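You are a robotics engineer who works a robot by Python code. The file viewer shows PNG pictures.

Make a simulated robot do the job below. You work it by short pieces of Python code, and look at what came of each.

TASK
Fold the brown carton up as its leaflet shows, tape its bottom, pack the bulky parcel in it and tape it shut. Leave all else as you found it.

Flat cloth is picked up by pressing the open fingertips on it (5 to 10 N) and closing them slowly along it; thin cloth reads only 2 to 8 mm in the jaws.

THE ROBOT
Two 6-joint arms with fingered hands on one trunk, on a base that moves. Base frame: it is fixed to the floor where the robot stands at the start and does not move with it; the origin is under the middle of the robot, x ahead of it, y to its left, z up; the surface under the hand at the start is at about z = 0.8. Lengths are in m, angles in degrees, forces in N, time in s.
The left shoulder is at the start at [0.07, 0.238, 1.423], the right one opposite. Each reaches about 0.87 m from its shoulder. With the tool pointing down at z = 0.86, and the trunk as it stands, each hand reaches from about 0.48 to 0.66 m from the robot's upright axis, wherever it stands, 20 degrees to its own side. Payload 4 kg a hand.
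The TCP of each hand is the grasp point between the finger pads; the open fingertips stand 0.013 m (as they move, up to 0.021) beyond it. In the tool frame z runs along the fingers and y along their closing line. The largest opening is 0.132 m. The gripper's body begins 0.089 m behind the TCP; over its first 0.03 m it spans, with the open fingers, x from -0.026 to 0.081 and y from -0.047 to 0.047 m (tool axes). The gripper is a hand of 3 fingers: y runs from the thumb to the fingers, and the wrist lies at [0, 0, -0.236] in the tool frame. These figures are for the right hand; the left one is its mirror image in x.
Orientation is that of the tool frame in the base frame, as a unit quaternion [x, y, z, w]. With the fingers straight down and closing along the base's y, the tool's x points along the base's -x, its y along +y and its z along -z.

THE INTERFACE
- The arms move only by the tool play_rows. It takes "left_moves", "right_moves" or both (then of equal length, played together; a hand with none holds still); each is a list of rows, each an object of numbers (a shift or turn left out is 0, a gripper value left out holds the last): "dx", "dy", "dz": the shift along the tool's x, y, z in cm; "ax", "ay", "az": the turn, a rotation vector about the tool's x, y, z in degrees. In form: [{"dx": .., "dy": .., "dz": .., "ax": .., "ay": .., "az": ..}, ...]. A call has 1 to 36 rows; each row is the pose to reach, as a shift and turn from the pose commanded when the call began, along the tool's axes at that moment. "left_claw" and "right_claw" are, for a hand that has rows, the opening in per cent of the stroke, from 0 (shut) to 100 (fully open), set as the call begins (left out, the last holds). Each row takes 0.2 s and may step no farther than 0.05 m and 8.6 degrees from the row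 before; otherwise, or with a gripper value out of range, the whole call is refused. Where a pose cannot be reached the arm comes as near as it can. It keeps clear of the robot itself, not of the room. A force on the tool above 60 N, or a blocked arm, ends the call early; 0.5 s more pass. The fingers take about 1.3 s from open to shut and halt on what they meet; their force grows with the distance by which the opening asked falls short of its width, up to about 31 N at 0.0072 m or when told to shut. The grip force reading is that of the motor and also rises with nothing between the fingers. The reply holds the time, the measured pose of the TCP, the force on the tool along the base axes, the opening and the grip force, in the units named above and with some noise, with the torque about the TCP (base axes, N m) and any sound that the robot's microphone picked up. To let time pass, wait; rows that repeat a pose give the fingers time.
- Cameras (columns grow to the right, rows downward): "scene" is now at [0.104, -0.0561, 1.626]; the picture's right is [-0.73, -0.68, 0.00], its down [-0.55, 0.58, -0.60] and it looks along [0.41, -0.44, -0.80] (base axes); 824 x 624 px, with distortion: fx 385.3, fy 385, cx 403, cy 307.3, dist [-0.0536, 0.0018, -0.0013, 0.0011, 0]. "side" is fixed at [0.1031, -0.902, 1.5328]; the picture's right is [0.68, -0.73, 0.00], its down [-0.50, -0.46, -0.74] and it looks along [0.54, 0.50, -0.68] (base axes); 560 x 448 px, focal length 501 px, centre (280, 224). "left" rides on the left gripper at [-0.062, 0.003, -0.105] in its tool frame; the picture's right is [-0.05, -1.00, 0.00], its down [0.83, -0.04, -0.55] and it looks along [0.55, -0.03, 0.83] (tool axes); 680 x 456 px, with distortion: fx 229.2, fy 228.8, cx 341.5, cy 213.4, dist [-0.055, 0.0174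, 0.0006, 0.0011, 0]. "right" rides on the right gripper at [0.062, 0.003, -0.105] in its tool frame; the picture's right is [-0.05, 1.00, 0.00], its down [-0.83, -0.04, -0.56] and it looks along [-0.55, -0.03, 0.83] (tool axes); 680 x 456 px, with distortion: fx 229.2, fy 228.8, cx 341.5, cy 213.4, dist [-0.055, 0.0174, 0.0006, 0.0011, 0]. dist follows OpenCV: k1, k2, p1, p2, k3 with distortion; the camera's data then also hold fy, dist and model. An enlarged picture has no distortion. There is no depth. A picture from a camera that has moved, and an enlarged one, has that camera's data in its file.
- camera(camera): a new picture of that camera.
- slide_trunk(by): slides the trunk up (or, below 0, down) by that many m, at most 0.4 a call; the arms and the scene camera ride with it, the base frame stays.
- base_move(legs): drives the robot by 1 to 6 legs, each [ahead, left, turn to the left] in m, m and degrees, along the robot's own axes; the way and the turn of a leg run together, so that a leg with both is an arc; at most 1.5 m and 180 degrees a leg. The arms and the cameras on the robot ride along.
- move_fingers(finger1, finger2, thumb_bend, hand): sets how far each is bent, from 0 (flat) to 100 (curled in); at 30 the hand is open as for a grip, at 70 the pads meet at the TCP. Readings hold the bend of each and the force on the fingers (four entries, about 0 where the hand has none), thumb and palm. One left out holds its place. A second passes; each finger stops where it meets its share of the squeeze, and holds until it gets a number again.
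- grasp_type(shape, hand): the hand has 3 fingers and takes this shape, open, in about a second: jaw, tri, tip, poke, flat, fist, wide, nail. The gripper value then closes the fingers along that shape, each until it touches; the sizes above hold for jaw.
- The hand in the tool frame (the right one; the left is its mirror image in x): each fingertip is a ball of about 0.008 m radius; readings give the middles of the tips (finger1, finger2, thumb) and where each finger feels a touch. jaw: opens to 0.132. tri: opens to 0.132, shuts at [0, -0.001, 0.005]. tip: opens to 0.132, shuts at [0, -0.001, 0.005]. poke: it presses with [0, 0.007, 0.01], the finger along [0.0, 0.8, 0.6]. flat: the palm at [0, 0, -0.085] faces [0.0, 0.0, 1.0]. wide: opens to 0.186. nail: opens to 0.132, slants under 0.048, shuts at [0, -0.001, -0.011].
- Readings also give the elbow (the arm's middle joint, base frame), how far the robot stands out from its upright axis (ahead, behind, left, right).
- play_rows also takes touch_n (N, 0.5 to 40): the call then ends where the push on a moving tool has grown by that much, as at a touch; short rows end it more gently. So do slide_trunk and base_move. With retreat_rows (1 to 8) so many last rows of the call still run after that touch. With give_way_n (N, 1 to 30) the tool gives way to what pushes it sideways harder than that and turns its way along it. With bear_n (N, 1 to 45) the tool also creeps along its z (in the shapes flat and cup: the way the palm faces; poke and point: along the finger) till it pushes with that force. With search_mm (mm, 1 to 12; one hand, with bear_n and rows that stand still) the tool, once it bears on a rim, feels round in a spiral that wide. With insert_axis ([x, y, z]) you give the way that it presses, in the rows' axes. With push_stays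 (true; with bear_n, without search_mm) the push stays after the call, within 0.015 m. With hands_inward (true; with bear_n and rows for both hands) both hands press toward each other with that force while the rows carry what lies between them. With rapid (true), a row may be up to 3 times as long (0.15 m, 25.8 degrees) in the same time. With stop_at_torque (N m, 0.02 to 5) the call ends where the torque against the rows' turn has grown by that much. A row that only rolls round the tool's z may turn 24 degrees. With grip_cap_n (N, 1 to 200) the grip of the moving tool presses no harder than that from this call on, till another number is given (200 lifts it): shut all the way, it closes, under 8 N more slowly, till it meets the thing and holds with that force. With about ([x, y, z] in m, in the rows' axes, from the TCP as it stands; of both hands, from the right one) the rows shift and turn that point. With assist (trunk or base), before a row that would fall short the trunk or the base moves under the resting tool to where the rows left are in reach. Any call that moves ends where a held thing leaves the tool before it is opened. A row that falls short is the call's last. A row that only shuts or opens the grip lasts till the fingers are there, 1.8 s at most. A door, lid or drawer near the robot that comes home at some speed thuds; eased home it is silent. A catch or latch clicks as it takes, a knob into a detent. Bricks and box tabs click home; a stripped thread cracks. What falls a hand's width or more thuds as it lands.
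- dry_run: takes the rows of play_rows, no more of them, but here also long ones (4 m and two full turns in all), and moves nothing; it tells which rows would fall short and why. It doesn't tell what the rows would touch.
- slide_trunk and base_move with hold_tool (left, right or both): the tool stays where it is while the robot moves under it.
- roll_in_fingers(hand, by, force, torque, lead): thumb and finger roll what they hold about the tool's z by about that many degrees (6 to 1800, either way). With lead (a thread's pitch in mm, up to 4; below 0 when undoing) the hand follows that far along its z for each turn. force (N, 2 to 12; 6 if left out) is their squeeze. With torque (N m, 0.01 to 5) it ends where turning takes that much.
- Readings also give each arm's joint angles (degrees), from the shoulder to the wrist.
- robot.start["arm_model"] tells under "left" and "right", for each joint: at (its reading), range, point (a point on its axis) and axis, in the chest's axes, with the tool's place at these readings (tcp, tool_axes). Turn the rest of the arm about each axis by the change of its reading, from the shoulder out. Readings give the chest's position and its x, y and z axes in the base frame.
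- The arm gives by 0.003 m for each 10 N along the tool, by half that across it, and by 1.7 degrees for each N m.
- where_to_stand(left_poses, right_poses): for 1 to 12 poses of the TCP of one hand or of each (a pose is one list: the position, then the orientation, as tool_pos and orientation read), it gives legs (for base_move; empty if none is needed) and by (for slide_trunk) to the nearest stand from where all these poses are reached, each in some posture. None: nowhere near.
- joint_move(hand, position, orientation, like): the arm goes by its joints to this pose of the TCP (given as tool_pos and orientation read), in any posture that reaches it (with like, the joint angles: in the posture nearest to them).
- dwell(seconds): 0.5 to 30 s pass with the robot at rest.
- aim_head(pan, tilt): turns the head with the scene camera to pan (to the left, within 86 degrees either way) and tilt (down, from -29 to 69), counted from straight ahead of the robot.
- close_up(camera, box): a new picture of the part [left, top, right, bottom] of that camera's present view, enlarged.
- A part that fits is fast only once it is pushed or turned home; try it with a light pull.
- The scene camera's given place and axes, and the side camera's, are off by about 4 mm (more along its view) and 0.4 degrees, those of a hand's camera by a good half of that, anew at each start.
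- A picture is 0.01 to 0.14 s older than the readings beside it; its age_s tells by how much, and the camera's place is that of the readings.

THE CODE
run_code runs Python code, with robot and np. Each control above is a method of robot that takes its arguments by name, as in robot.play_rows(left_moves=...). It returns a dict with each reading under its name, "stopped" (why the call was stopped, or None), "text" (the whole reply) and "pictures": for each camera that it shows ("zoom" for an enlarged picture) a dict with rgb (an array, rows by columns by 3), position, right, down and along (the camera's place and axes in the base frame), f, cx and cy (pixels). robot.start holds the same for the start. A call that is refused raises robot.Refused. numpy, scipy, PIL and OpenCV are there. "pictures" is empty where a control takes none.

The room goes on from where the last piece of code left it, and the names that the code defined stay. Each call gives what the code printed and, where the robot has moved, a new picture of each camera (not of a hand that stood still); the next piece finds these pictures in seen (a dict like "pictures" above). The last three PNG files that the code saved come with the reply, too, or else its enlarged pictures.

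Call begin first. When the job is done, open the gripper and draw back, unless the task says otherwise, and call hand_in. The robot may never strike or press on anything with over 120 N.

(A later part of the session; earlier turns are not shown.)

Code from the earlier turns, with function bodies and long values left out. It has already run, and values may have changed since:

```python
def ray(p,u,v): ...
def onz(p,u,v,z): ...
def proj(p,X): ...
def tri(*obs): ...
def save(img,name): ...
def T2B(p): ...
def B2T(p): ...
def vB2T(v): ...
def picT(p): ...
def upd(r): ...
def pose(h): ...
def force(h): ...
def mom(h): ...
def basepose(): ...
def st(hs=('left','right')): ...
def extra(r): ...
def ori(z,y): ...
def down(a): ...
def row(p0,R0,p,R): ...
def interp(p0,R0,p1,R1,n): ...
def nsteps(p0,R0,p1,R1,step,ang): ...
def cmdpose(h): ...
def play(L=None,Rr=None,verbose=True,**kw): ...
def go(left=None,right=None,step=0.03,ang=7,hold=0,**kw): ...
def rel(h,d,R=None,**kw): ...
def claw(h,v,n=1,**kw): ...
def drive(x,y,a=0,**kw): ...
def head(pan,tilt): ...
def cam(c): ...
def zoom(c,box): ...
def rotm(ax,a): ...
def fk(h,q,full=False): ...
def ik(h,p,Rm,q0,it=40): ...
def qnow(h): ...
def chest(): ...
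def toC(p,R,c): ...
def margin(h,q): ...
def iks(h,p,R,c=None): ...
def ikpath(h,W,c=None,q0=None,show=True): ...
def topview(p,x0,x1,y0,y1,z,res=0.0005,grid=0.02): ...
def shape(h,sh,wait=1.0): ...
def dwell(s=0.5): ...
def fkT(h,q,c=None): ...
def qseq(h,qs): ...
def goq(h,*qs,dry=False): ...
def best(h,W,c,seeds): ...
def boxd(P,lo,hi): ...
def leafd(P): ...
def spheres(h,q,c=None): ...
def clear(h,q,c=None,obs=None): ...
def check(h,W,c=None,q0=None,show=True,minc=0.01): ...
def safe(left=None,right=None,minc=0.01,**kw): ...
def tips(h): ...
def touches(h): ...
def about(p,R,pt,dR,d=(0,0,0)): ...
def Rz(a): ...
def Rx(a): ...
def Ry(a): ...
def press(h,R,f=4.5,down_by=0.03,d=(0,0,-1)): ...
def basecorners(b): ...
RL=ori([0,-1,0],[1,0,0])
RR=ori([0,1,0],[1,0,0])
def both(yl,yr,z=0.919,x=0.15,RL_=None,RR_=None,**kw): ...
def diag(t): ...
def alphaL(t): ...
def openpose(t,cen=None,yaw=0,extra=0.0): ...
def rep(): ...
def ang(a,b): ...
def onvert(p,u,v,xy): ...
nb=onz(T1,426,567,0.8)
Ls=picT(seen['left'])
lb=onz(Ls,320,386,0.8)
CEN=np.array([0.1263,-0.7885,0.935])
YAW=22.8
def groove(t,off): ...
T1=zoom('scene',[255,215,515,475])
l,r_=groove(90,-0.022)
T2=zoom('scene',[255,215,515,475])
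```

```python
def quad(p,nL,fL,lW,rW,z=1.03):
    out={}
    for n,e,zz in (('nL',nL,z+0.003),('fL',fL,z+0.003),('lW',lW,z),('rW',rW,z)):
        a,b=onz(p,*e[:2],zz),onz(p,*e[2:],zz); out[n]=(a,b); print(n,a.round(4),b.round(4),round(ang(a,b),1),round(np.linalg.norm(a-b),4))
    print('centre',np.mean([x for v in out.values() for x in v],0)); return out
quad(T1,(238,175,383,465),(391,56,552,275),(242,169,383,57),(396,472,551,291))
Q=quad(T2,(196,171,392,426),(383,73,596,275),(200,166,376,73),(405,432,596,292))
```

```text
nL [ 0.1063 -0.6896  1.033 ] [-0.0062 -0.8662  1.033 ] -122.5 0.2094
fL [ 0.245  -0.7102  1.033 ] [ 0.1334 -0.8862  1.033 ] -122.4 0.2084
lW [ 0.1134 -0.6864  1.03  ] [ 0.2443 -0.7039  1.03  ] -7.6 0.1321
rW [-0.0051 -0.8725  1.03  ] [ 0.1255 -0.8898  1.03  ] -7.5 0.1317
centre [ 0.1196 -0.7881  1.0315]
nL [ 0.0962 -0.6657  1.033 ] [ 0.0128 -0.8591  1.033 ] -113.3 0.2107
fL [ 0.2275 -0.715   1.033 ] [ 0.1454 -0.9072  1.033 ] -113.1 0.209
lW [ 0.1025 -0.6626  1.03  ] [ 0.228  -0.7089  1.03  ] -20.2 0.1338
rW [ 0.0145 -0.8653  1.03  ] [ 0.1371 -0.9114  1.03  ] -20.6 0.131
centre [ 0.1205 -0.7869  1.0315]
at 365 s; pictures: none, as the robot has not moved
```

```python
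BC=np.array([0.1205,-0.7869,0]); 
def uv(a): return np.array([np.cos(np.radians(a)),np.sin(np.radians(a)),0])
EZ=np.array([0,0,1.])
def flap_pose(h,hinge,inw,psi,slant,r=0.05,ysign=1,stand=0.0):
    """fingertip (jaw nearly shut, tool y along the hinge) on a flap folded by psi"""
    s=np.radians(slant); ps=np.radians(psi)
    z=inw*np.sin(s)-EZ*np.cos(s); y=np.cross(EZ,inw)*ysign; R=ori(z,y)
    n=-inw*np.cos(ps)+EZ*np.sin(ps)       # outer normal of the flap
    e=inw*np.sin(ps)+EZ*np.cos(ps)
    tp=R.apply(np.array([[0.012,0.012,0.005],[-0.012,0.012,0.005],[0,-0.012,0.004]]))
    lead=(tp@n).min()
    return hinge+e*r+n*(0.0015+0.0085+stand-lead)-R.apply([0,0,0.005])@e*e, R
def slant_of(psi): return np.interp(psi,[0,45,90,115],[50,40,22,14])
dW=uv(-20.4); nW=uv(69.6); dL=uv(66.8)
hl=BC+dL*0.1105+EZ*0.9595; hr=BC-dL*0.1105+EZ*0.9595
PS=[0,15,30,45,60,75,90,100,112]
def shortW(h,ys):
    hg,inw=(hl,-nW) if h=='left' else (hr,nW)
    return [flap_pose(h,hg,inw,0,50,ysign=ys,stand=0.02)]+[flap_pose(h,hg,inw,p,slant_of(p),ysign=ys) for p in PS]
WLs=shortW('left',1); WRs=shortW('right',-1)
print(WLs[0][1].as_matrix().round(2),WRs[0][1].as_matrix().round(2))
for hd in (-10,-20):
  for d in (0.45,0.52,0.58):
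    for cz in (1.40,1.48):
        b=BC-uv(hd)*d; c=[b[0],b[1],cz,hd]
        bl=best('left',WLs,c,[[20,15,70,50,-80,-10]]); br=best('right',WRs,c,[[20,15,70,50,-80,10]])
        print(np.round(c,3),[(round(x[0]),x[1][0].round(0).tolist(),x[1][-1].round(0).tolist(),min(clear(h,q,c) for q in x[1])) if x else None for h,x in (('left',bl),('right',br))])
```

```text
[[ 0.22  0.94 -0.27]
 [ 0.6  -0.35 -0.72]
 [-0.77  0.   -0.64]] [[ 0.22  0.94  0.27]
 [ 0.6  -0.35  0.72]
 [ 0.77 -0.   -0.64]]
[ -0.323  -0.709   1.4   -10.   ] [(0, [20.0, 13.0, 84.0, 65.0, -108.0, 3.0], [14.0, -22.0, 94.0, -7.0, -110.0, -7.0], (-0.018, 'leaflet')), None]
[ -0.323  -0.709   1.48  -10.   ] [(5, [19.0, 11.0, 70.0, 60.0, -101.0, -9.0], [12.0, -18.0, 83.0, -3.0, -97.0, -7.0], (-0.018, 'leaflet')), (1, [-6.0, 18.0, 99.0, 66.0, -82.0, 11.0], [2.0, -22.0, 95.0, -7.0, -94.0, 10.0], (0.232, 'table'))]
[ -0.392  -0.697   1.4   -10.   ] [(6, [34.0, 10.0, 62.0, 59.0, -106.0, -5.0], [27.0, -17.0, 76.0, 0.0, -105.0, -2.0], (-0.018, 'leaflet')), (3, [9.0, 17.0, 98.0, 66.0, -91.0, 21.0], [17.0, -20.0, 91.0, -5.0, -104.0, 14.0], (0.232, 'table'))]
[ -0.392  -0.697   1.48  -10.   ] [(9, [37.0, 9.0, 44.0, 55.0, -97.0, -18.0], [27.0, -14.0, 63.0, 2.0, -91.0, -4.0], (-0.018, 'leaflet')), (6, [7.0, 14.0, 85.0, 63.0, -85.0, 8.0], [15.0, -17.0, 79.0, -2.0, -91.0, 14.0], (0.232, 'table'))]
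[ -0.451  -0.686   1.4   -10.   ] [(10, [53.0, 8.0, 30.0, 53.0, -99.0, -17.0], [41.0, -13.0, 55.0, 5.0, -97.0, -1.0], (-0.018, 'leaflet')), (7, [20.0, 14.0, 84.0, 62.0, -92.0, 16.0], [28.0, -16.0, 74.0, 0.0, -99.0, 18.0], (0.232, 'table'))]
[ -0.451  -0.686   1.48  -10.   ] [None, (9, [19.0, 11.0, 70.0, 61.0, -85.0, 4.0], [28.0, -14.0, 61.0, 2.0, -85.0, 16.0], (0.232, 'table'))]
[ -0.302  -0.633   1.4   -20.   ] [None, None]
[ -0.302  -0.633   1.48  -20.   ] [(4, [8.0, 14.0, 85.0, 64.0, -93.0, 1.0], [8.0, -19.0, 88.0, -4.0, -96.0, 2.0], (-0.018, 'leaflet')), (3, [5.0, 15.0, 88.0, 65.0, -92.0, 2.0], [6.0, -20.0, 91.0, -5.0, -96.0, 2.0], (0.232, 'table'))]
[ -0.368  -0.609   1.4   -20.   ] [(5, [22.0, 13.0, 80.0, 64.0, -100.0, 8.0], [23.0, -18.0, 82.0, -1.0, -105.0, 6.0], (-0.018, 'leaflet')), (5, [19.0, 15.0, 84.0, 65.0, -100.0, 10.0], [21.0, -18.0, 86.0, -2.0, -106.0, 6.0], (0.232, 'table'))]
[ -0.368  -0.609   1.48  -20.   ] [(8, [22.0, 11.0, 66.0, 60.0, -93.0, -4.0], [22.0, -15.0, 70.0, 1.0, -91.0, 5.0], (-0.018, 'leaflet')), (8, [19.0, 12.0, 70.0, 62.0, -93.0, -2.0], [19.0, -15.0, 74.0, 0.0, -92.0, 5.0], (0.232, 'table'))]
[ -0.425  -0.589   1.4   -20.   ] [(9, [35.0, 11.0, 61.0, 59.0, -98.0, 1.0], [36.0, -14.0, 63.0, 3.0, -98.0, 8.0], (-0.018, 'leaflet')), (9, [31.0, 12.0, 66.0, 61.0, -99.0, 3.0], [33.0, -14.0, 68.0, 3.0, -99.0, 9.0], (0.232, 'table'))]
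[ -0.425  -0.589   1.48  -20.   ] [(11, [38.0, 9.0, 42.0, 57.0, -89.0, -13.0], [37.0, -12.0, 47.0, 5.0, -83.0, 6.0], (-0.018, 'leaflet')), (10, [33.0, 10.0, 49.0, 58.0, -90.0, -9.0], [33.0, -13.0, 53.0, 4.0, -85.0, 7.0], (0.232, 'table'))]
at 365 s; pictures: none, as the robot has not moved
```

```python
def slant_of(psi): return np.interp(psi,[0,90,115],[28,22,20])
def shortW(h,ys):
    hg,inw=(hl,-nW) if h=='left' else (hr,nW)
    return [flap_pose(h,hg,inw,0,28,ysign=ys,stand=0.015)]+[flap_pose(h,hg,inw,p,slant_of(p),ysign=ys) for p in PS]
WLs=shortW('left',1); WRs=shortW('right',-1)
b=BC-uv(-20)*0.55; c=[b[0],b[1],1.48,-20]
bl=best('left',WLs,c,[[20,15,70,50,-80,-10]]); br=best('right',WRs,c,[[20,15,70,50,-80,10]])
print(np.round(c,3),[(round(x[0]),x[1][0].round(0).tolist(),x[1][-1].round(0).tolist(),min(clear(h,q,c) for q in x[1])) if x else None for h,x in (('left',bl),('right',br))])
assert min(clear('left',q,c) for q in bl[1])[0]>0.015
upd(robot.slide_trunk(by=1.48-chest()[2])); st()
print([min(clear(h,qnow(h),[b[0],b[1],1.48,a]) for a in range(-20,31,10)) for h in ('left','right')])
```

```text
[ -0.396  -0.599   1.48  -20.   ] [(12, [27.0, 3.0, 71.0, 31.0, -97.0, 3.0], [28.0, -11.0, 60.0, 10.0, -87.0, 5.0], (0.029, 'leaflet')), (12, [24.0, 3.0, 75.0, 31.0, -98.0, 4.0], [25.0, -11.0, 65.0, 10.0, -89.0, 5.0], (0.23, 'table'))]
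 L p[ 0.095  -0.6424  1.1849] z[ 0.38 -0.92 -0.  ] y[ 0.92  0.38 -0.  ] F[-0.4 -1.1  0.2] M[ 0.02 -0.05  0.01] gap 0.021 g 0.0 ff [0.0, 0.0, 0.0, 0.0, 0.0, 0.0] q[27.9, 19.9, 0.0, 58.3, 106.7, -107.8, -2.5]
 R p[ 0.1591 -0.9328  1.1855] z[-0.39  0.92  0.  ] y[ 0.92  0.39 -0.  ] F[-0.8 -0.4 -0.1] M[0.   0.   0.03] gap 0.0202 g 0.2 ff [0.0, 0.1, 0.1, 0.0, 0.0, 0.0] q[-4.0, 20.9, 0.0, 101.2, 110.0, -79.0, 6.6]
  t 368.3 base [-0.268 -1.053 30.   ] chest z 1.4782 stopped: None []
[(0.057, 'leaflet'), (0.149, 'leaflet')]
at 368 s; pictures: scene, right, left, side
```

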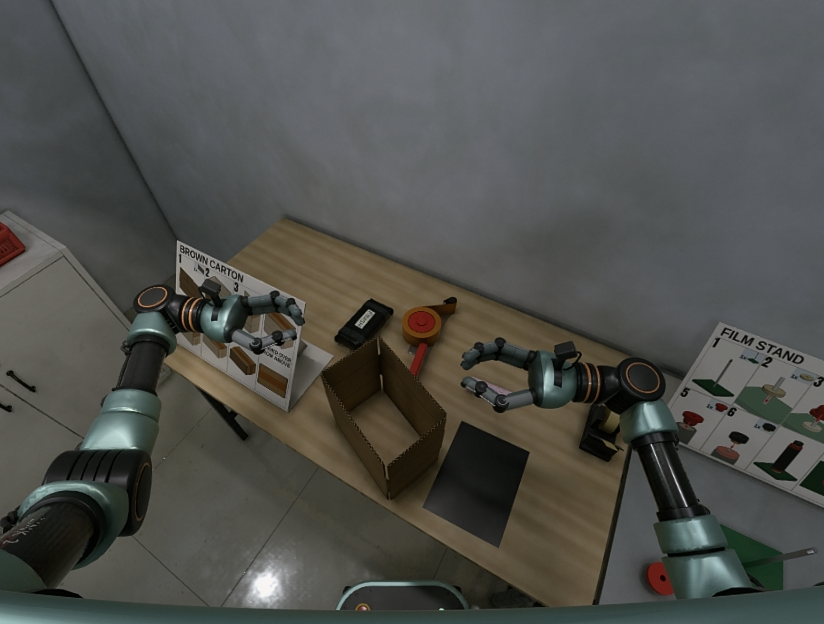

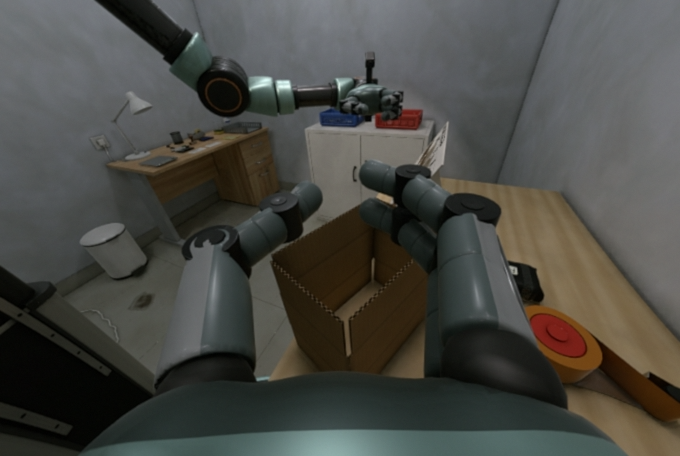

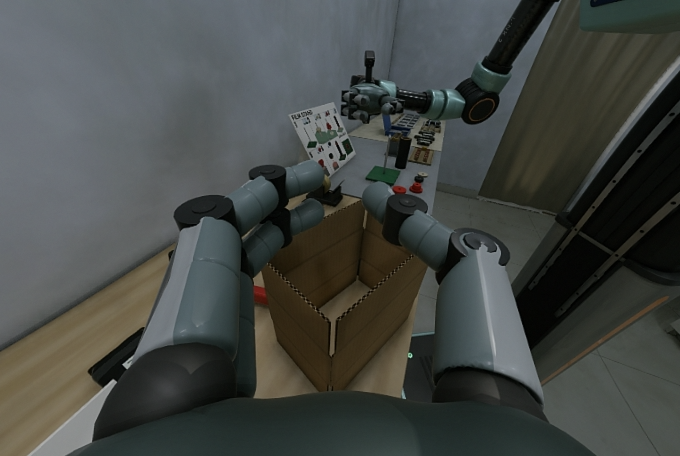

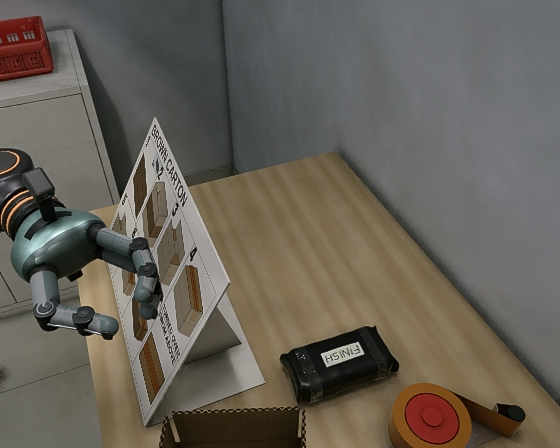

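```python
drive(b[0],b[1],-20)
upd(robot.play_rows(left_moves=[{}]*3,right_moves=[{}]*3,left_claw=6,right_claw=6))
up=lambda w,dz:(w[0]+[0,0,dz],w[1])
safe(left=[up(WLs[0],0.07)],right=[up(WRs[0],0.07)])
safe(left=[WLs[0]],right=[WRs[0]],step=0.01,touch_n=2)
T1=zoom('scene',[282,270,542,470])
```

```text
L p[ 0.1542 -0.6079  1.1849] z[-0.46 -0.89 -0.  ] y[ 0.89 -0.46  0.  ] F[-0.3  0.4 -0.5] M[ 0.01 -0.02  0.01] gap 0.021 g 0.0 ff [0.1, 0.0, 0.0, 0.1, 0.0, 0.1] q[27.9, 19.9, 0.0, 58.5, 106.8, -107.7, -2.3]
 R p[-0.0278 -0.8451  1.1859] z[0.45 0.89 0.01] y[ 0.89 -0.45 -0.01] F[-0.6  0.2 -0.6] M[0.02 0.02 0.03] gap 0.0202 g 0.0 ff [0.1, 0.0, 0.1, 0.0, 0.1, 0.0] q[-4.1, 21.1, 0.0, 101.3, 110.2, -78.9, 6.6]
  t 373.5 base [ -0.393  -0.6   -19.8  ] chest z 1.4779 stopped: None []
    l [ 0.177 -0.65   1.084] q [  28.    3.   82.   32. -108.    9.] err 0.000 mg 7 jump 8 clear (0.06, 'leaflet')
    r [ 0.064 -0.924  1.084] q [  25.    4.   87.   34. -109.   11.] err 0.000 mg 6 jump 7 clear (0.336, 'table')
 L p[ 0.1778 -0.6502  1.083 ] z[-0.17 -0.44 -0.88] y[ 0.94 -0.35 -0.  ] F[-0.   0.5  0.5] M[0.01 0.04 0.01] gap 0.0071 g 0.1 ff [0.1, 0.0, 0.0, 0.0, 0.0, 0.0] q[27.8, 2.8, 0.0, 83.1, 32.1, -108.8, 9.2]
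 R p[ 0.0639 -0.925   1.085 ] z[ 0.16  0.44 -0.88] y[ 0.94 -0.35 -0.  ] F[-0.  -0.4  0. ] M[-0.03  0.03 -0.01] gap 0.0079 g 0.0 ff [0.0, 0.0, 0.0, 0.1, 0.1, 0.0] q[25.2, 3.6, 0.0, 87.3, 33.3, -109.7, 11.3]
  t 377.3 base [ -0.393  -0.6   -19.7  ] chest z 1.4776 stopped: None ["left joints allow a turn about the tool's z of: [180.0, -160.0]", "right joints allow a turn about the tool's z of: [160.0, -180.0]"]
    l [ 0.177 -0.65   1.014] q [ 26.   2.  73.  30. -99.   3.] err 0.000 mg 9 jump 3 clear (0.029, 'leaflet')
    r [ 0.064 -0.924  1.014] q [ 22.   3.  78.  32. -99.   5.] err 0.000 mg 8 jump 3 clear (0.275, 'table')
 L p[ 0.1781 -0.6501  1.0141] z[-0.16 -0.45 -0.88] y[ 0.94 -0.35  0.  ] F[ 0.2  0.2 -0.4] M[ 0.   -0.01 -0.01] gap 0.0071 g 0.1 ff [0.0, 0.0, 0.1, 0.0, 0.0, 0.0] q[25.3, 2.7, 0.0, 74.1, 31.2, -98.7, 3.1]
 R p[ 0.0631 -0.924   1.0122] z[ 0.16  0.44 -0.88] y[ 0.94 -0.35 -0.  ] F[ 1.2  0.7 -0.5] M[ 0.04 -0.01 -0.03] gap 0.0079 g 0.0 ff [0.0, 0.0, 0.0, 0.0, 0.0, 0.0] q[22.4, 3.0, 0.0, 78.2, 31.1, -99.5, 5.0]
  t 380.6 base [ -0.393  -0.6   -19.8  ] chest z 1.4776 stopped: None ["left joints allow a turn about the tool's z of: [170.0, -170.0]", "right joints allow a turn about the tool's z of: [160.0, -170.0]"]
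at 381 s; pictures: scene, right, left, side, 294_zoom.png
```

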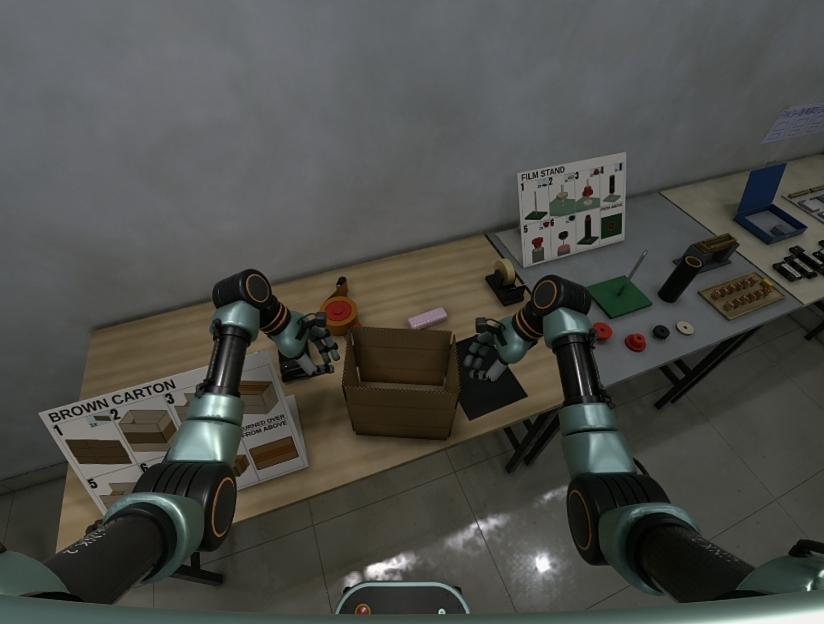

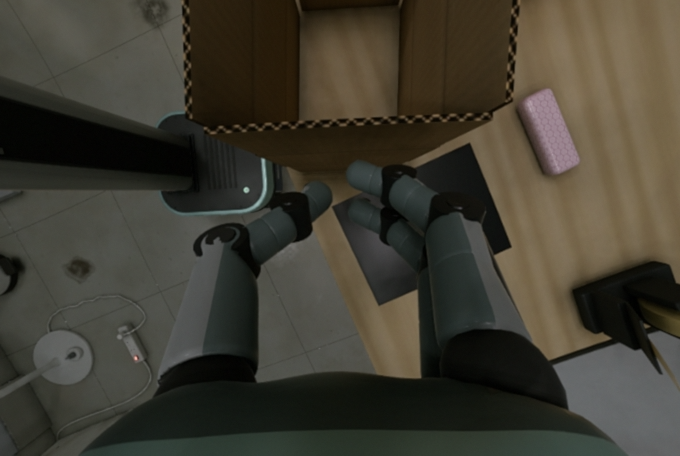

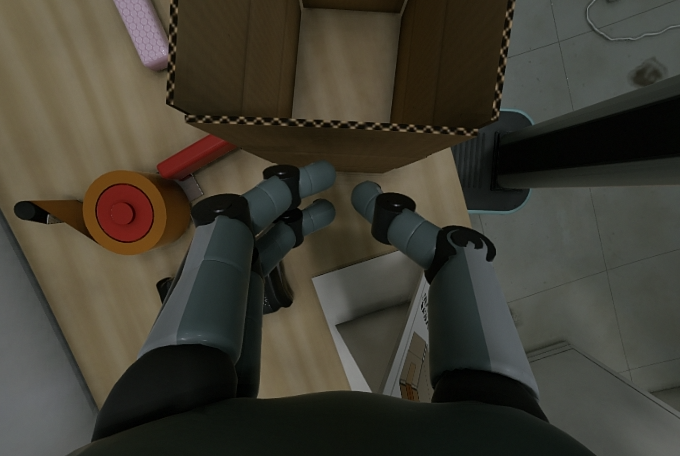

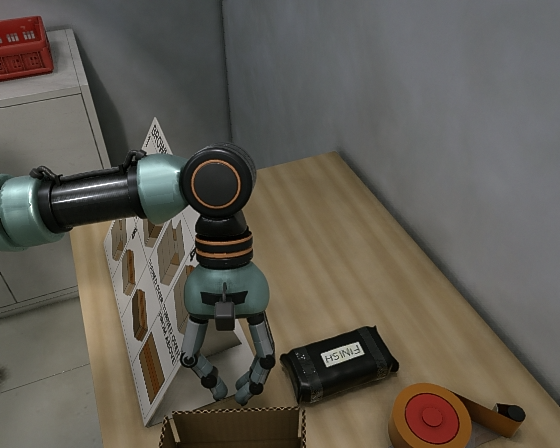

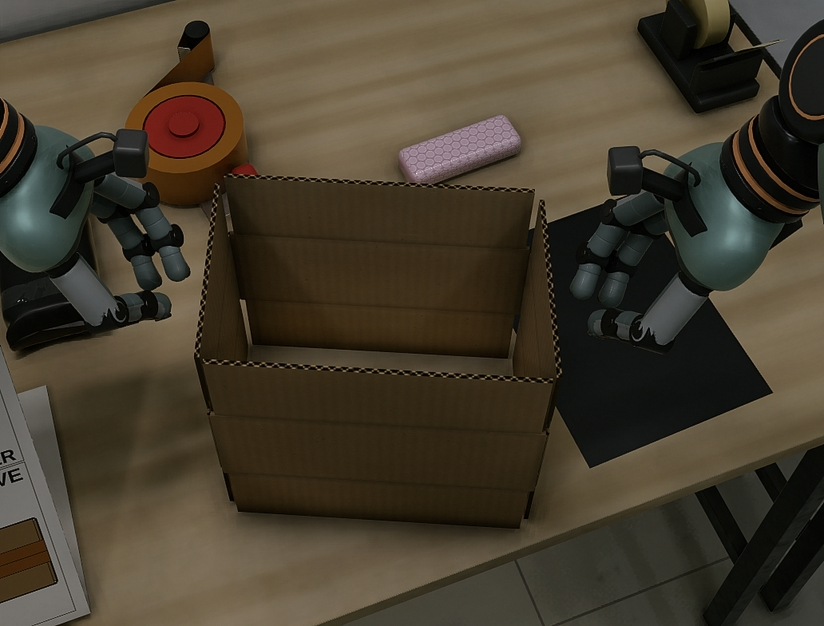

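```python
for i,psi in enumerate(PS[:7]):
    r=go(left=WLs[i+1],right=WRs[i+1],step=0.004,ang=2,hold=1,verbose=False); print(psi,end=' '); rep()
    if max(np.linalg.norm(force('left')),np.linalg.norm(force('right')))>6: break
st()
T1=zoom('scene',[302,290,502,450])
```

```text
0 t 381.7 F [ 0.7  1.  -0.2] [-0.7 -1.3  0.1] ff [0.8, 0.0, 0.1, 0.1, 0.1, 0.1] [0.9, 0.0, 0.0, 0.0, 0.0, 0.0] None
15 t 383.4 F [2.1 3.2 0.7] [-1.3 -3.2  0.1] ff [3.9, 0.0, 0.0, 0.0, 0.1, 0.0] [3.7, 0.1, 0.0, 0.0, 0.0, 0.0] None
30 t 384.7 F [ 1.8  3.1 -0.1] [-2. -3.  0.] ff [4.0, 0.0, 0.0, 0.0, 0.0, 0.0] [3.7, 0.0, 0.1, 0.0, 0.0, 0.1] None
45 t 386.3 F [0.5 3.  1.6] [-1.1 -3.4  0.6] ff [3.2, 0.0, 0.0, 0.0, 0.0, 0.0] [3.2, 0.0, 0.0, 0.0, 0.1, 0.0] None
60 t 387.9 F [0.6 1.7 2. ] [ 0.4 -2.4  2.5] ff [1.7, 0.1, 0.0, 0.0, 1.3, 0.0] [2.8, 0.1, 0.0, 0.0, 0.0, 0.0] None
75 t 389.4 F [0.8 2.1 3.2] [-0.8 -2.8  4. ] ff [0.0, 2.6, 0.0, 0.0, 1.2, 0.1] [0.3, 4.4, 0.0, 0.0, 0.1, 0.1] None
90 t 390.6 F [1.  1.6 3.8] [-0.5 -2.2  3.9] ff [0.0, 4.0, 0.0, 0.0, 0.1, 0.0] [0.1, 4.1, 0.1, 0.1, 0.1, 0.0] None
 L p[ 0.1478 -0.7307  0.981 ] z[-0.13 -0.36 -0.93] y[ 0.94 -0.35  0.  ] F[1.  1.6 3.8] M[ 0.06 -0.05  0.02] gap 0.0084 g 0.0 ff [0.0, 4.0, 0.0, 0.0, 0.1, 0.0] q[26.2, -10.8, 0.0, 67.2, 12.6, -91.9, 4.8]
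 R p[ 0.0924 -0.8447  0.9803] z[ 0.13  0.35 -0.93] y[ 0.94 -0.35 -0.  ] F[-0.5 -2.2  3.9] M[-0.13  0.05 -0.01] gap 0.0076 g 0.0 ff [0.1, 4.1, 0.1, 0.1, 0.1, 0.0] q[22.9, -11.0, 0.0, 72.1, 11.8, -93.4, 5.7]
  t 390.6 base [ -0.393  -0.6   -19.7  ] chest z 1.4776 stopped: None ['left_touch: [-, [0.0161, 0.0095, 0.0145], -]', 'right_touch: [-, [-0.0161, 0.0096, 0.0143], -]', "left joints allow a turn about the tool's z of: [170.0, -160.0]", "right joints allow a turn about the tool's z of: [160.0, -170.0]"]
at 391 s; pictures: scene, right, left, side, 303_zoom.png
```

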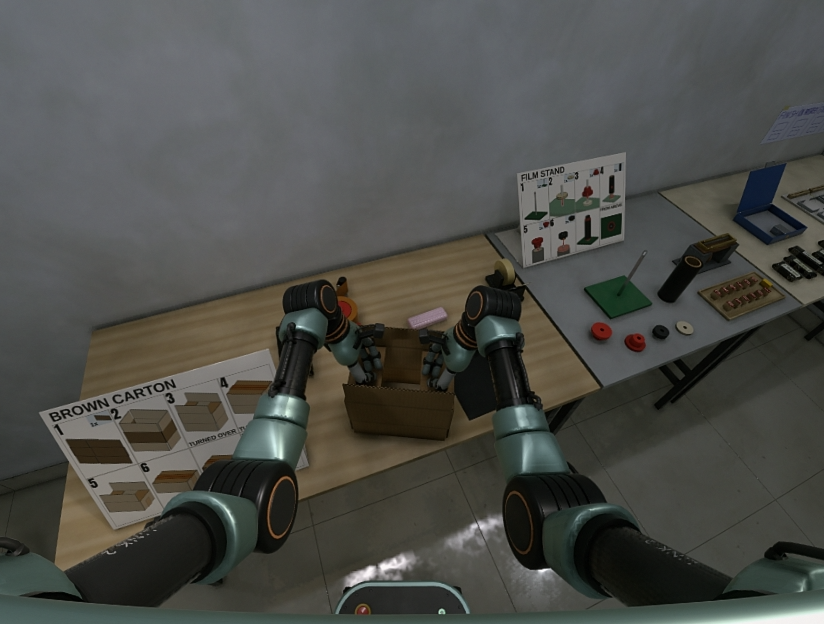

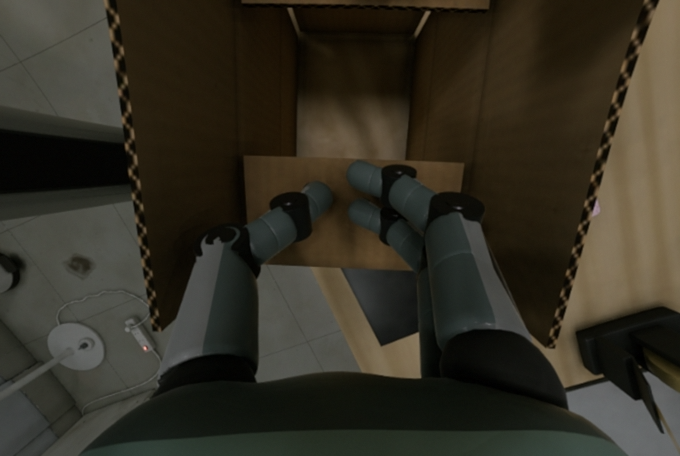

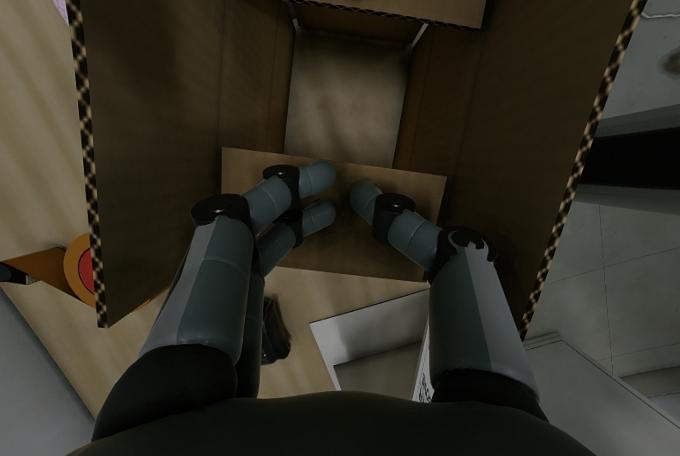

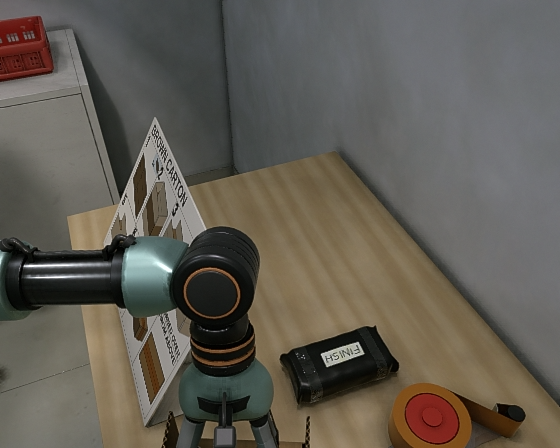

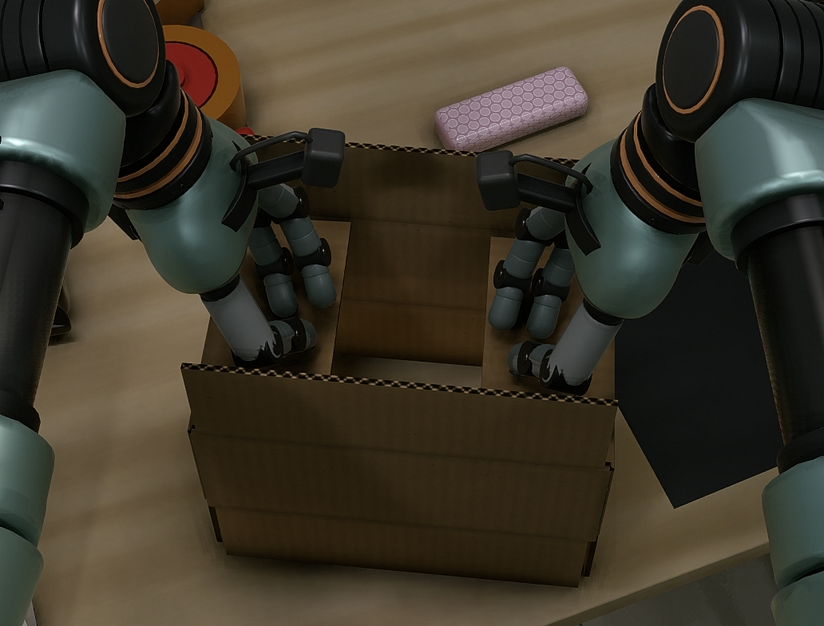

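```python
def shortpose(psi,stand=0): return flap_pose('left',hl,-nW,psi,slant_of(psi),ysign=1,stand=stand),flap_pose('right',hr,nW,psi,slant_of(psi),ysign=-1,stand=stand)
for psi in (95,100,106,112):
    l,r_=shortpose(psi); r=go(left=l,right=r_,step=0.002,ang=2,hold=1,verbose=False); print(psi,end=' '); rep()
    if max(np.linalg.norm(force('left')),np.linalg.norm(force('right')))>7: break
for psi in (104,97,90,84,78,70):
    l,r_=shortpose(psi); r=go(left=l,right=r_,step=0.003,ang=2,hold=1,verbose=False); print(psi,end=' '); rep()
T1=zoom('scene',[302,290,502,450])
```

```text
95 t 391.5 F [-0.5  1.6  3.8] [-1.3 -1.   4.3] ff [0.0, 3.7, 0.0, 0.1, 0.0, 0.0] [0.1, 3.8, 0.0, 0.1, 0.0, 0.0] None
100 t 392.3 F [0.2 0.8 3.8] [-0.2 -0.8  2.5] ff [0.0, 3.6, 0.0, 0.1, 0.0, 0.0] [0.1, 3.1, 0.1, 0.1, 0.0, 0.0] None
106 t 393.4 F [-0.4  0.9  4.1] [ 0.7 -1.5  3.8] ff [0.0, 3.2, 0.0, 0.0, 0.1, 0.0] [0.0, 3.5, 0.0, 0.0, 0.0, 0.0] None
  !! off right 0.0095 0.8
112 t 394.3 F [-0.2 -0.4  2.6] [-0.1 -0.8  3.2] ff [0.1, 2.9, 0.0, 0.1, 0.0, 0.0] [0.1, 2.6, 0.1, 0.1, 0.0, 0.1] None
  !! off right 0.011 0.7
104 t 395.6 F [-0.3 -1.3  2.1] [-0.3  1.1  1. ] ff [0.0, 2.7, 0.0, 0.0, 0.0, 0.0] [0.1, 1.8, 0.0, 0.1, 0.1, 0.1] None
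97 t 396.5 F [ 1.3 -0.4  2.3] [-1.2 -0.8  3.6] ff [0.0, 2.1, 0.0, 0.0, 0.1, 0.0] [0.0, 2.9, 0.0, 0.1, 0.0, 0.0] None
90 t 397.3 F [-0.1 -0.4  0.8] [0.7 1.9 1.3] ff [0.0, 1.3, 0.0, 0.0, 0.0, 0.0] [0.0, 1.7, 0.2, 0.0, 0.0, 0.1] None
84 t 398.4 F [ 0.9 -0.   1. ] [-1.4  0.4  2.3] ff [0.0, 1.2, 0.0, 0.0, 0.1, 0.0] [0.1, 2.1, 0.1, 0.1, 0.0, 0.0] None
78 t 399.4 F [-0.2 -0.1 -0.2] [ 0.2 -0.5  0.4] ff [0.0, 0.4, 0.0, 0.1, 0.0, 0.0] [0.1, 0.9, 0.1, 0.1, 0.0, 0.0] None
70 t 400.6 F [-0.8  0.5  0.8] [-0.8 -0.9  1.2] ff [0.1, 0.0, 0.0, 0.0, 0.1, 0.0] [0.1, 0.2, 0.1, 0.0, 0.0, 0.0] None
at 401 s; pictures: scene, right, left, side, 315_zoom.png
```

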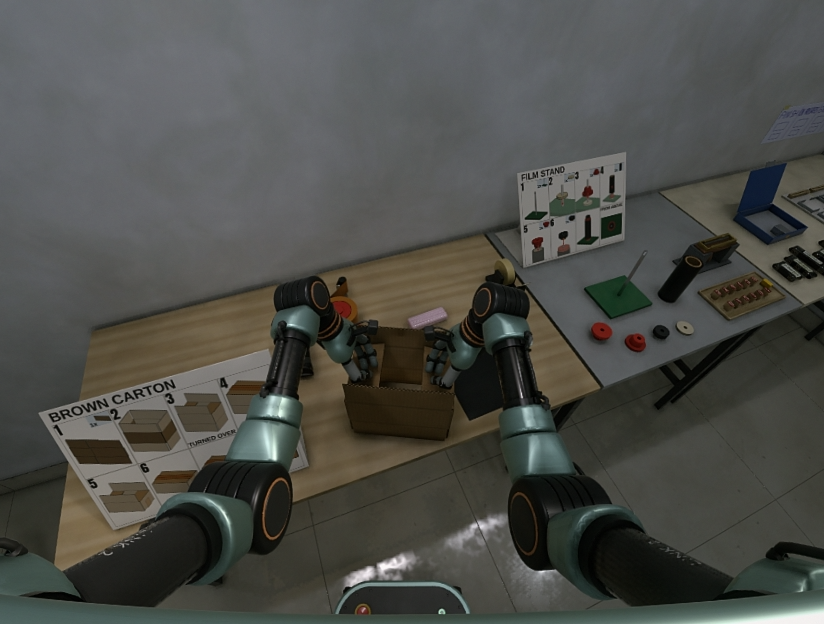

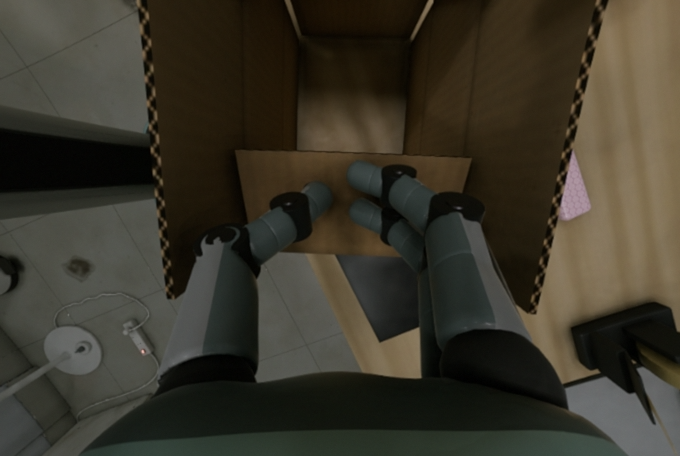

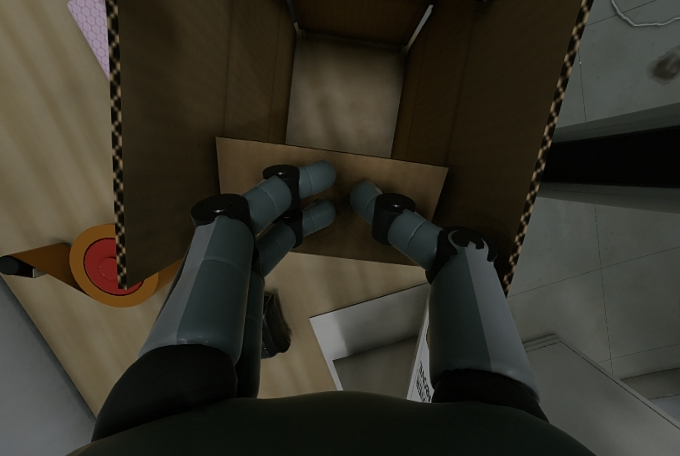

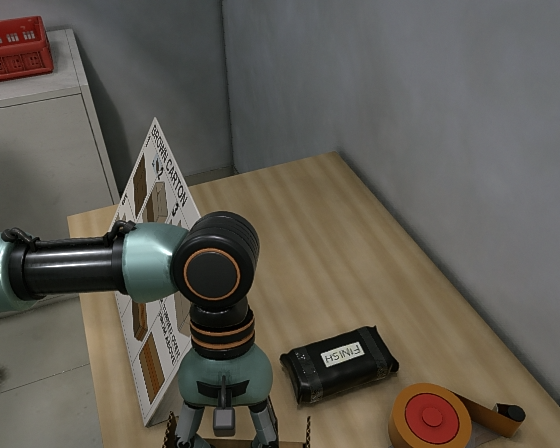

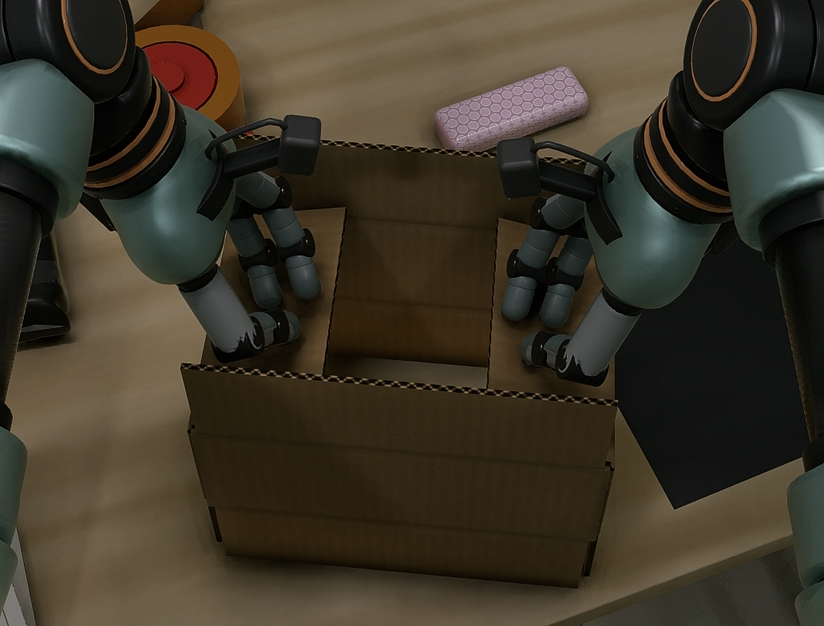

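```python
def slant_of(psi): return np.interp(psi,[0,90,130],[28,28,28])
ok=check('left',[shortpose(p)[0] for p in (90,112,132)])[0] and check('right',[shortpose(p)[1] for p in (90,112,132)])[0]
assert ok
for psi in (80,95,110,118,125,131):
    l,r_=shortpose(psi); r=go(left=l,right=r_,step=0.003,ang=2,hold=1,verbose=False); print(psi,end=' '); rep(); 
    if max(np.linalg.norm(force('left')),np.linalg.norm(force('right')))>7: break
st()
T1=zoom('scene',[302,290,502,450])
for psi in (118,108,100,95,90,85,78):
    l,r_=shortpose(psi); r=go(left=l,right=r_,step=0.003,ang=2,hold=1,verbose=False); print(psi,end=' '); rep()
```

```text
l [ 0.147 -0.73   0.98 ] q [ 26.  -8.  66.  21. -90.   3.] err 0.000 mg 15 jump 6 clear (0.075, 'leaflet')
    l [ 0.146 -0.733  0.963] q [ 26.  -8.  62.  21. -87.   2.] err 0.000 mg 15 jump 4 clear (0.076, 'leaflet')
    l [ 0.147 -0.731  0.946] q [ 27.  -8.  58.  21. -84.   1.] err 0.000 mg 15 jump 4 clear (0.072, 'leaflet')
    r [ 0.094 -0.844  0.98 ] q [ 23.  -8.  70.  21. -92.   4.] err 0.000 mg 15 jump 7 clear (0.241, 'table')
    r [ 0.095 -0.84   0.963] q [ 23.  -8.  67.  21. -88.   3.] err 0.000 mg 15 jump 3 clear (0.224, 'table')
    r [ 0.094 -0.842  0.946] q [ 24.  -7.  63.  21. -86.   2.] err 0.000 mg 16 jump 4 clear (0.207, 'table')
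80 t 401.9 F [-0.2  0.5  2. ] [-0.7 -1.8  1.5] ff [0.0, 1.3, 0.0, 0.0, 0.1, 0.0] [0.1, 1.7, 0.0, 0.0, 0.0, 0.0] None
95 t 403.4 F [0.1 0.8 1.7] [-1.7 -0.2  2. ] ff [0.1, 1.9, 0.1, 0.0, 0.0, 0.0] [0.0, 1.8, 0.0, 0.0, 0.1, 0.1] None
110 t 404.5 F [-0.5 -0.2  2.4] [-0.4 -1.4  2.6] ff [0.0, 2.7, 0.0, 0.0, 0.1, 0.0] [0.0, 2.8, 0.1, 0.0, 0.1, 0.0] None
118 t 405.6 F [-0.1  0.6  2.6] [-0.3  1.   3.6] ff [0.1, 2.9, 0.1, 0.0, 0.1, 0.0] [0.0, 2.9, 0.0, 0.0, 0.0, 0.0] None
125 t 406.7 F [0.3 0.  3.4] [0.3 0.3 2.7] ff [0.0, 3.0, 0.1, 0.0, 0.1, 0.0] [0.1, 3.1, 0.1, 0.1, 0.1, 0.0] None
131 t 407.5 F [-0.  -0.7  2.8] [0.1 0.8 2.9] ff [0.0, 3.1, 0.0, 0.0, 0.2, 0.1] [0.0, 3.1, 0.1, 0.0, 0.1, 0.0] None
 L p[ 0.1447 -0.7332  0.9476] z[-0.16 -0.44 -0.88] y[ 0.94 -0.35  0.01] F[-0.  -0.7  2.8] M[ 0.   -0.05 -0.02] gap 0.0079 g 0.0 ff [0.0, 3.1, 0.0, 0.0, 0.2, 0.1] q[26.2, -7.8, 0.0, 60.0, 21.2, -84.9, 1.1]
 R p[ 0.097  -0.842   0.9487] z[ 0.17  0.44 -0.88] y[ 0.94 -0.35  0.  ] F[0.1 0.8 2.9] M[-0.   -0.04 -0.02] gap 0.0077 g 0.0 ff [0.0, 3.1, 0.1, 0.0, 0.1, 0.0] q[23.5, -7.6, 0.0, 64.1, 21.3, -86.1, 2.3]
  t 407.5 base [ -0.393  -0.6   -19.8  ] chest z 1.4788 stopped: None ['left_touch: [-, [0.0153, 0.0112, 0.0158], -]', 'right_touch: [-, [-0.0162, 0.0102, 0.0144], -]', "left joints allow a turn about the tool's z of: [170.0, -170.0]", "right joints allow a turn about the tool's z of: [170.0, -170.0]"]
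118 t 408.9 F [-1.5 -0.8  2.1] [1.1 0.9 0.9] ff [0.0, 2.0, 0.1, 0.1, 0.1, 0.0] [0.0, 1.6, 0.0, 0.0, 0.0, 0.1] None
108 t 410.0 F [ 1.2 -0.7  1. ] [ 0.9 -0.3  1.4] ff [0.0, 1.1, 0.0, 0.1, 0.0, 0.1] [0.0, 1.6, 0.0, 0.0, 0.0, 0.0] None
100 t 411.3 F [-0.5  0.1  0.3] [0.5 1.3 0.7] ff [0.1, 0.6, 0.1, 0.1, 0.0, 0.0] [0.0, 1.1, 0.0, 0.0, 0.1, 0.0] None
95 t 412.3 F [-0.3  0.2  0.4] [-0.3  0.1  0.8] ff [0.0, 0.2, 0.0, 0.1, 0.1, 0.0] [0.1, 0.8, 0.1, 0.1, 0.0, 0.0] None
90 t 413.0 F [-0.2 -0.1  1.1] [ 0.1 -0.6  0.3] ff [0.0, 0.1, 0.1, 0.1, 0.0, 0.1] [0.1, 0.2, 0.0, 0.1, 0.1, 0.0] None
85 t 413.9 F [-0.4 -0.6  0. ] [-0.1 -0.  -0.4] ff [0.0, 0.0, 0.0, 0.1, 0.0, 0.0] [0.0, 0.0, 0.1, 0.1, 0.0, 0.0] None
78 t 414.7 F [ 0.2 -0.   0.4] [ 1.1 -0.4  0.2] ff [0.1, 0.0, 0.0, 0.0, 0.0, 0.0] [0.1, 0.0, 0.0, 0.0, 0.0, 0.0] None
at 415 s; pictures: scene, right, left, side, 323_zoom.png
```

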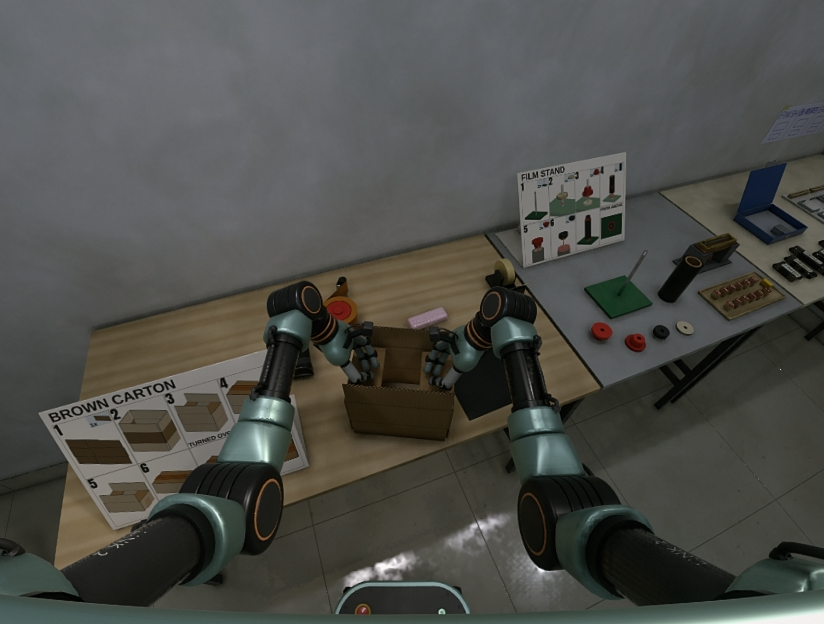

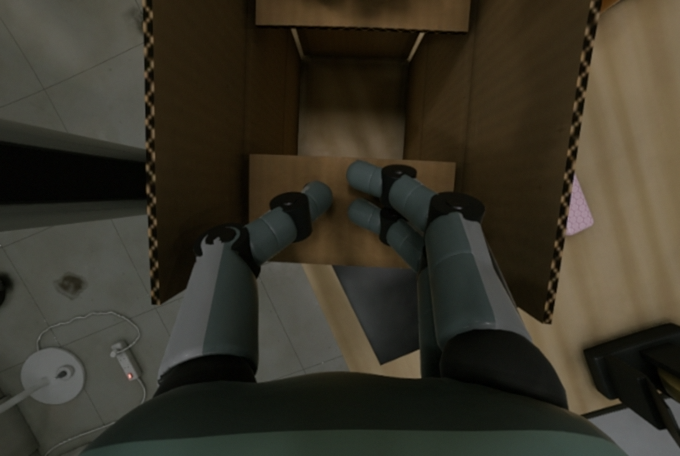

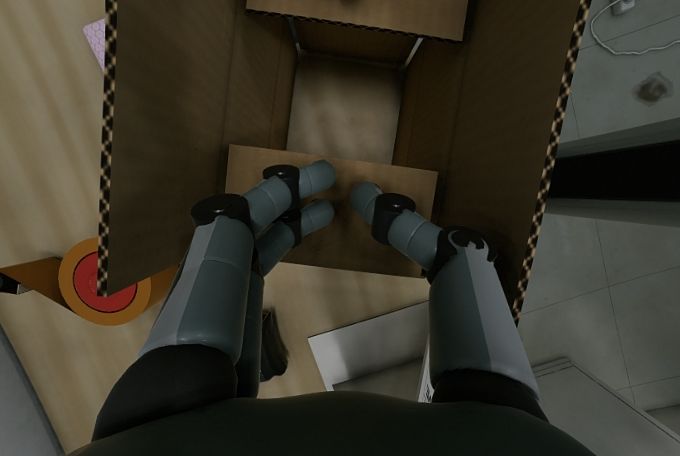

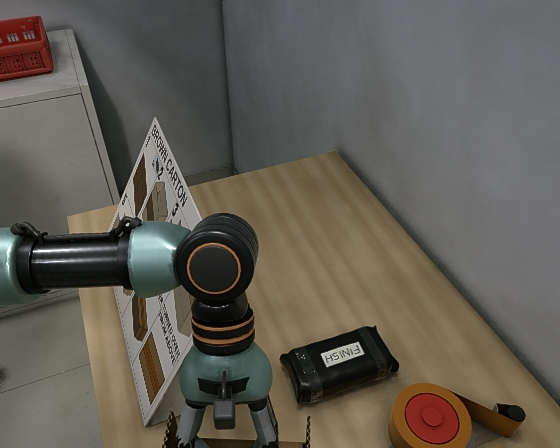

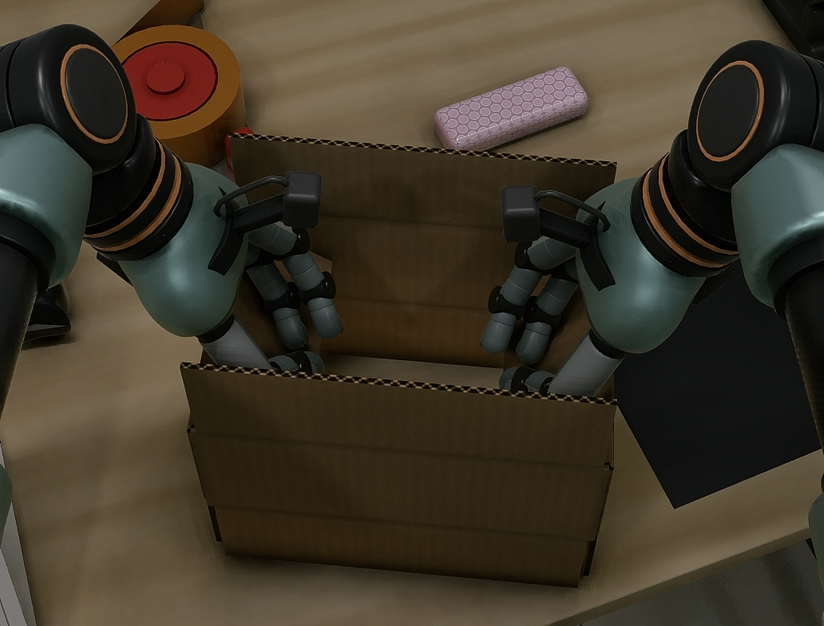

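```python
pl,Rl=pose('left'); pr,Rr_=pose('right')
safe(left=[(pl+Rl.apply([0,0,-0.1]),Rl),(pl+Rl.apply([0,0,-0.1])+[0,0.05,0.06],ori([0.3,-0.5,-0.8],[1,0,0]))],right=[(pr+Rr_.apply([0,0,-0.1]),Rr_),(pr+Rr_.apply([0,0,-0.11])+[0,0,0.01],Rr_)])
T2=zoom('scene',[322,300,482,450])
```

```text
l [ 0.165 -0.683  1.074] q [  27.   -2.   81.   27. -107.    9.] err 0.000 mg 8 jump 3 clear (0.07, 'leaflet')
    l [ 0.165 -0.633  1.134] q [  9.   2. 116.  24. -95.  34.] err 0.000 mg 9 jump 6 clear (0.103, 'leaflet')
    r [ 0.075 -0.891  1.074] q [  24.   -2.   86.   28. -108.   10.] err 0.000 mg 7 jump 3 clear (0.268, 'table')
    r [ 0.073 -0.895  1.093] q [  25.   -1.   88.   29. -110.   12.] err 0.000 mg 5 jump 3 clear (0.354, 'table')
 L p[ 0.1655 -0.6315  1.1353] z[ 0.31 -0.5  -0.81] y[0.95 0.16 0.27] F[ 0.2 -0.   0.1] M[-0.02 -0.01  0.02] gap 0.0082 g 0.0 ff [0.0, 0.0, 0.0, 0.0, 0.0, 0.0] q[8.9, 2.6, 0.0, 116.8, 24.3, -94.9, 33.9]
 R p[ 0.0724 -0.8959  1.0943] z[ 0.16  0.44 -0.88] y[ 0.94 -0.34  0.  ] F[-0.7  0.1 -0.1] M[-0.02  0.   -0.01] gap 0.0077 g 0.1 ff [0.1, 0.0, 0.0, 0.1, 0.0, 0.0] q[25.2, -1.1, 0.0, 89.2, 28.9, -110.9, 12.1]
  t 417.6 base [ -0.393  -0.6   -19.7  ] chest z 1.4787 stopped: None ["left joints allow a turn about the tool's z of: [200.0, -130.0]", "right joints allow a turn about the tool's z of: [160.0, -180.0]"]
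at 418 s; pictures: scene, right, left, side, 333_zoom.png
```

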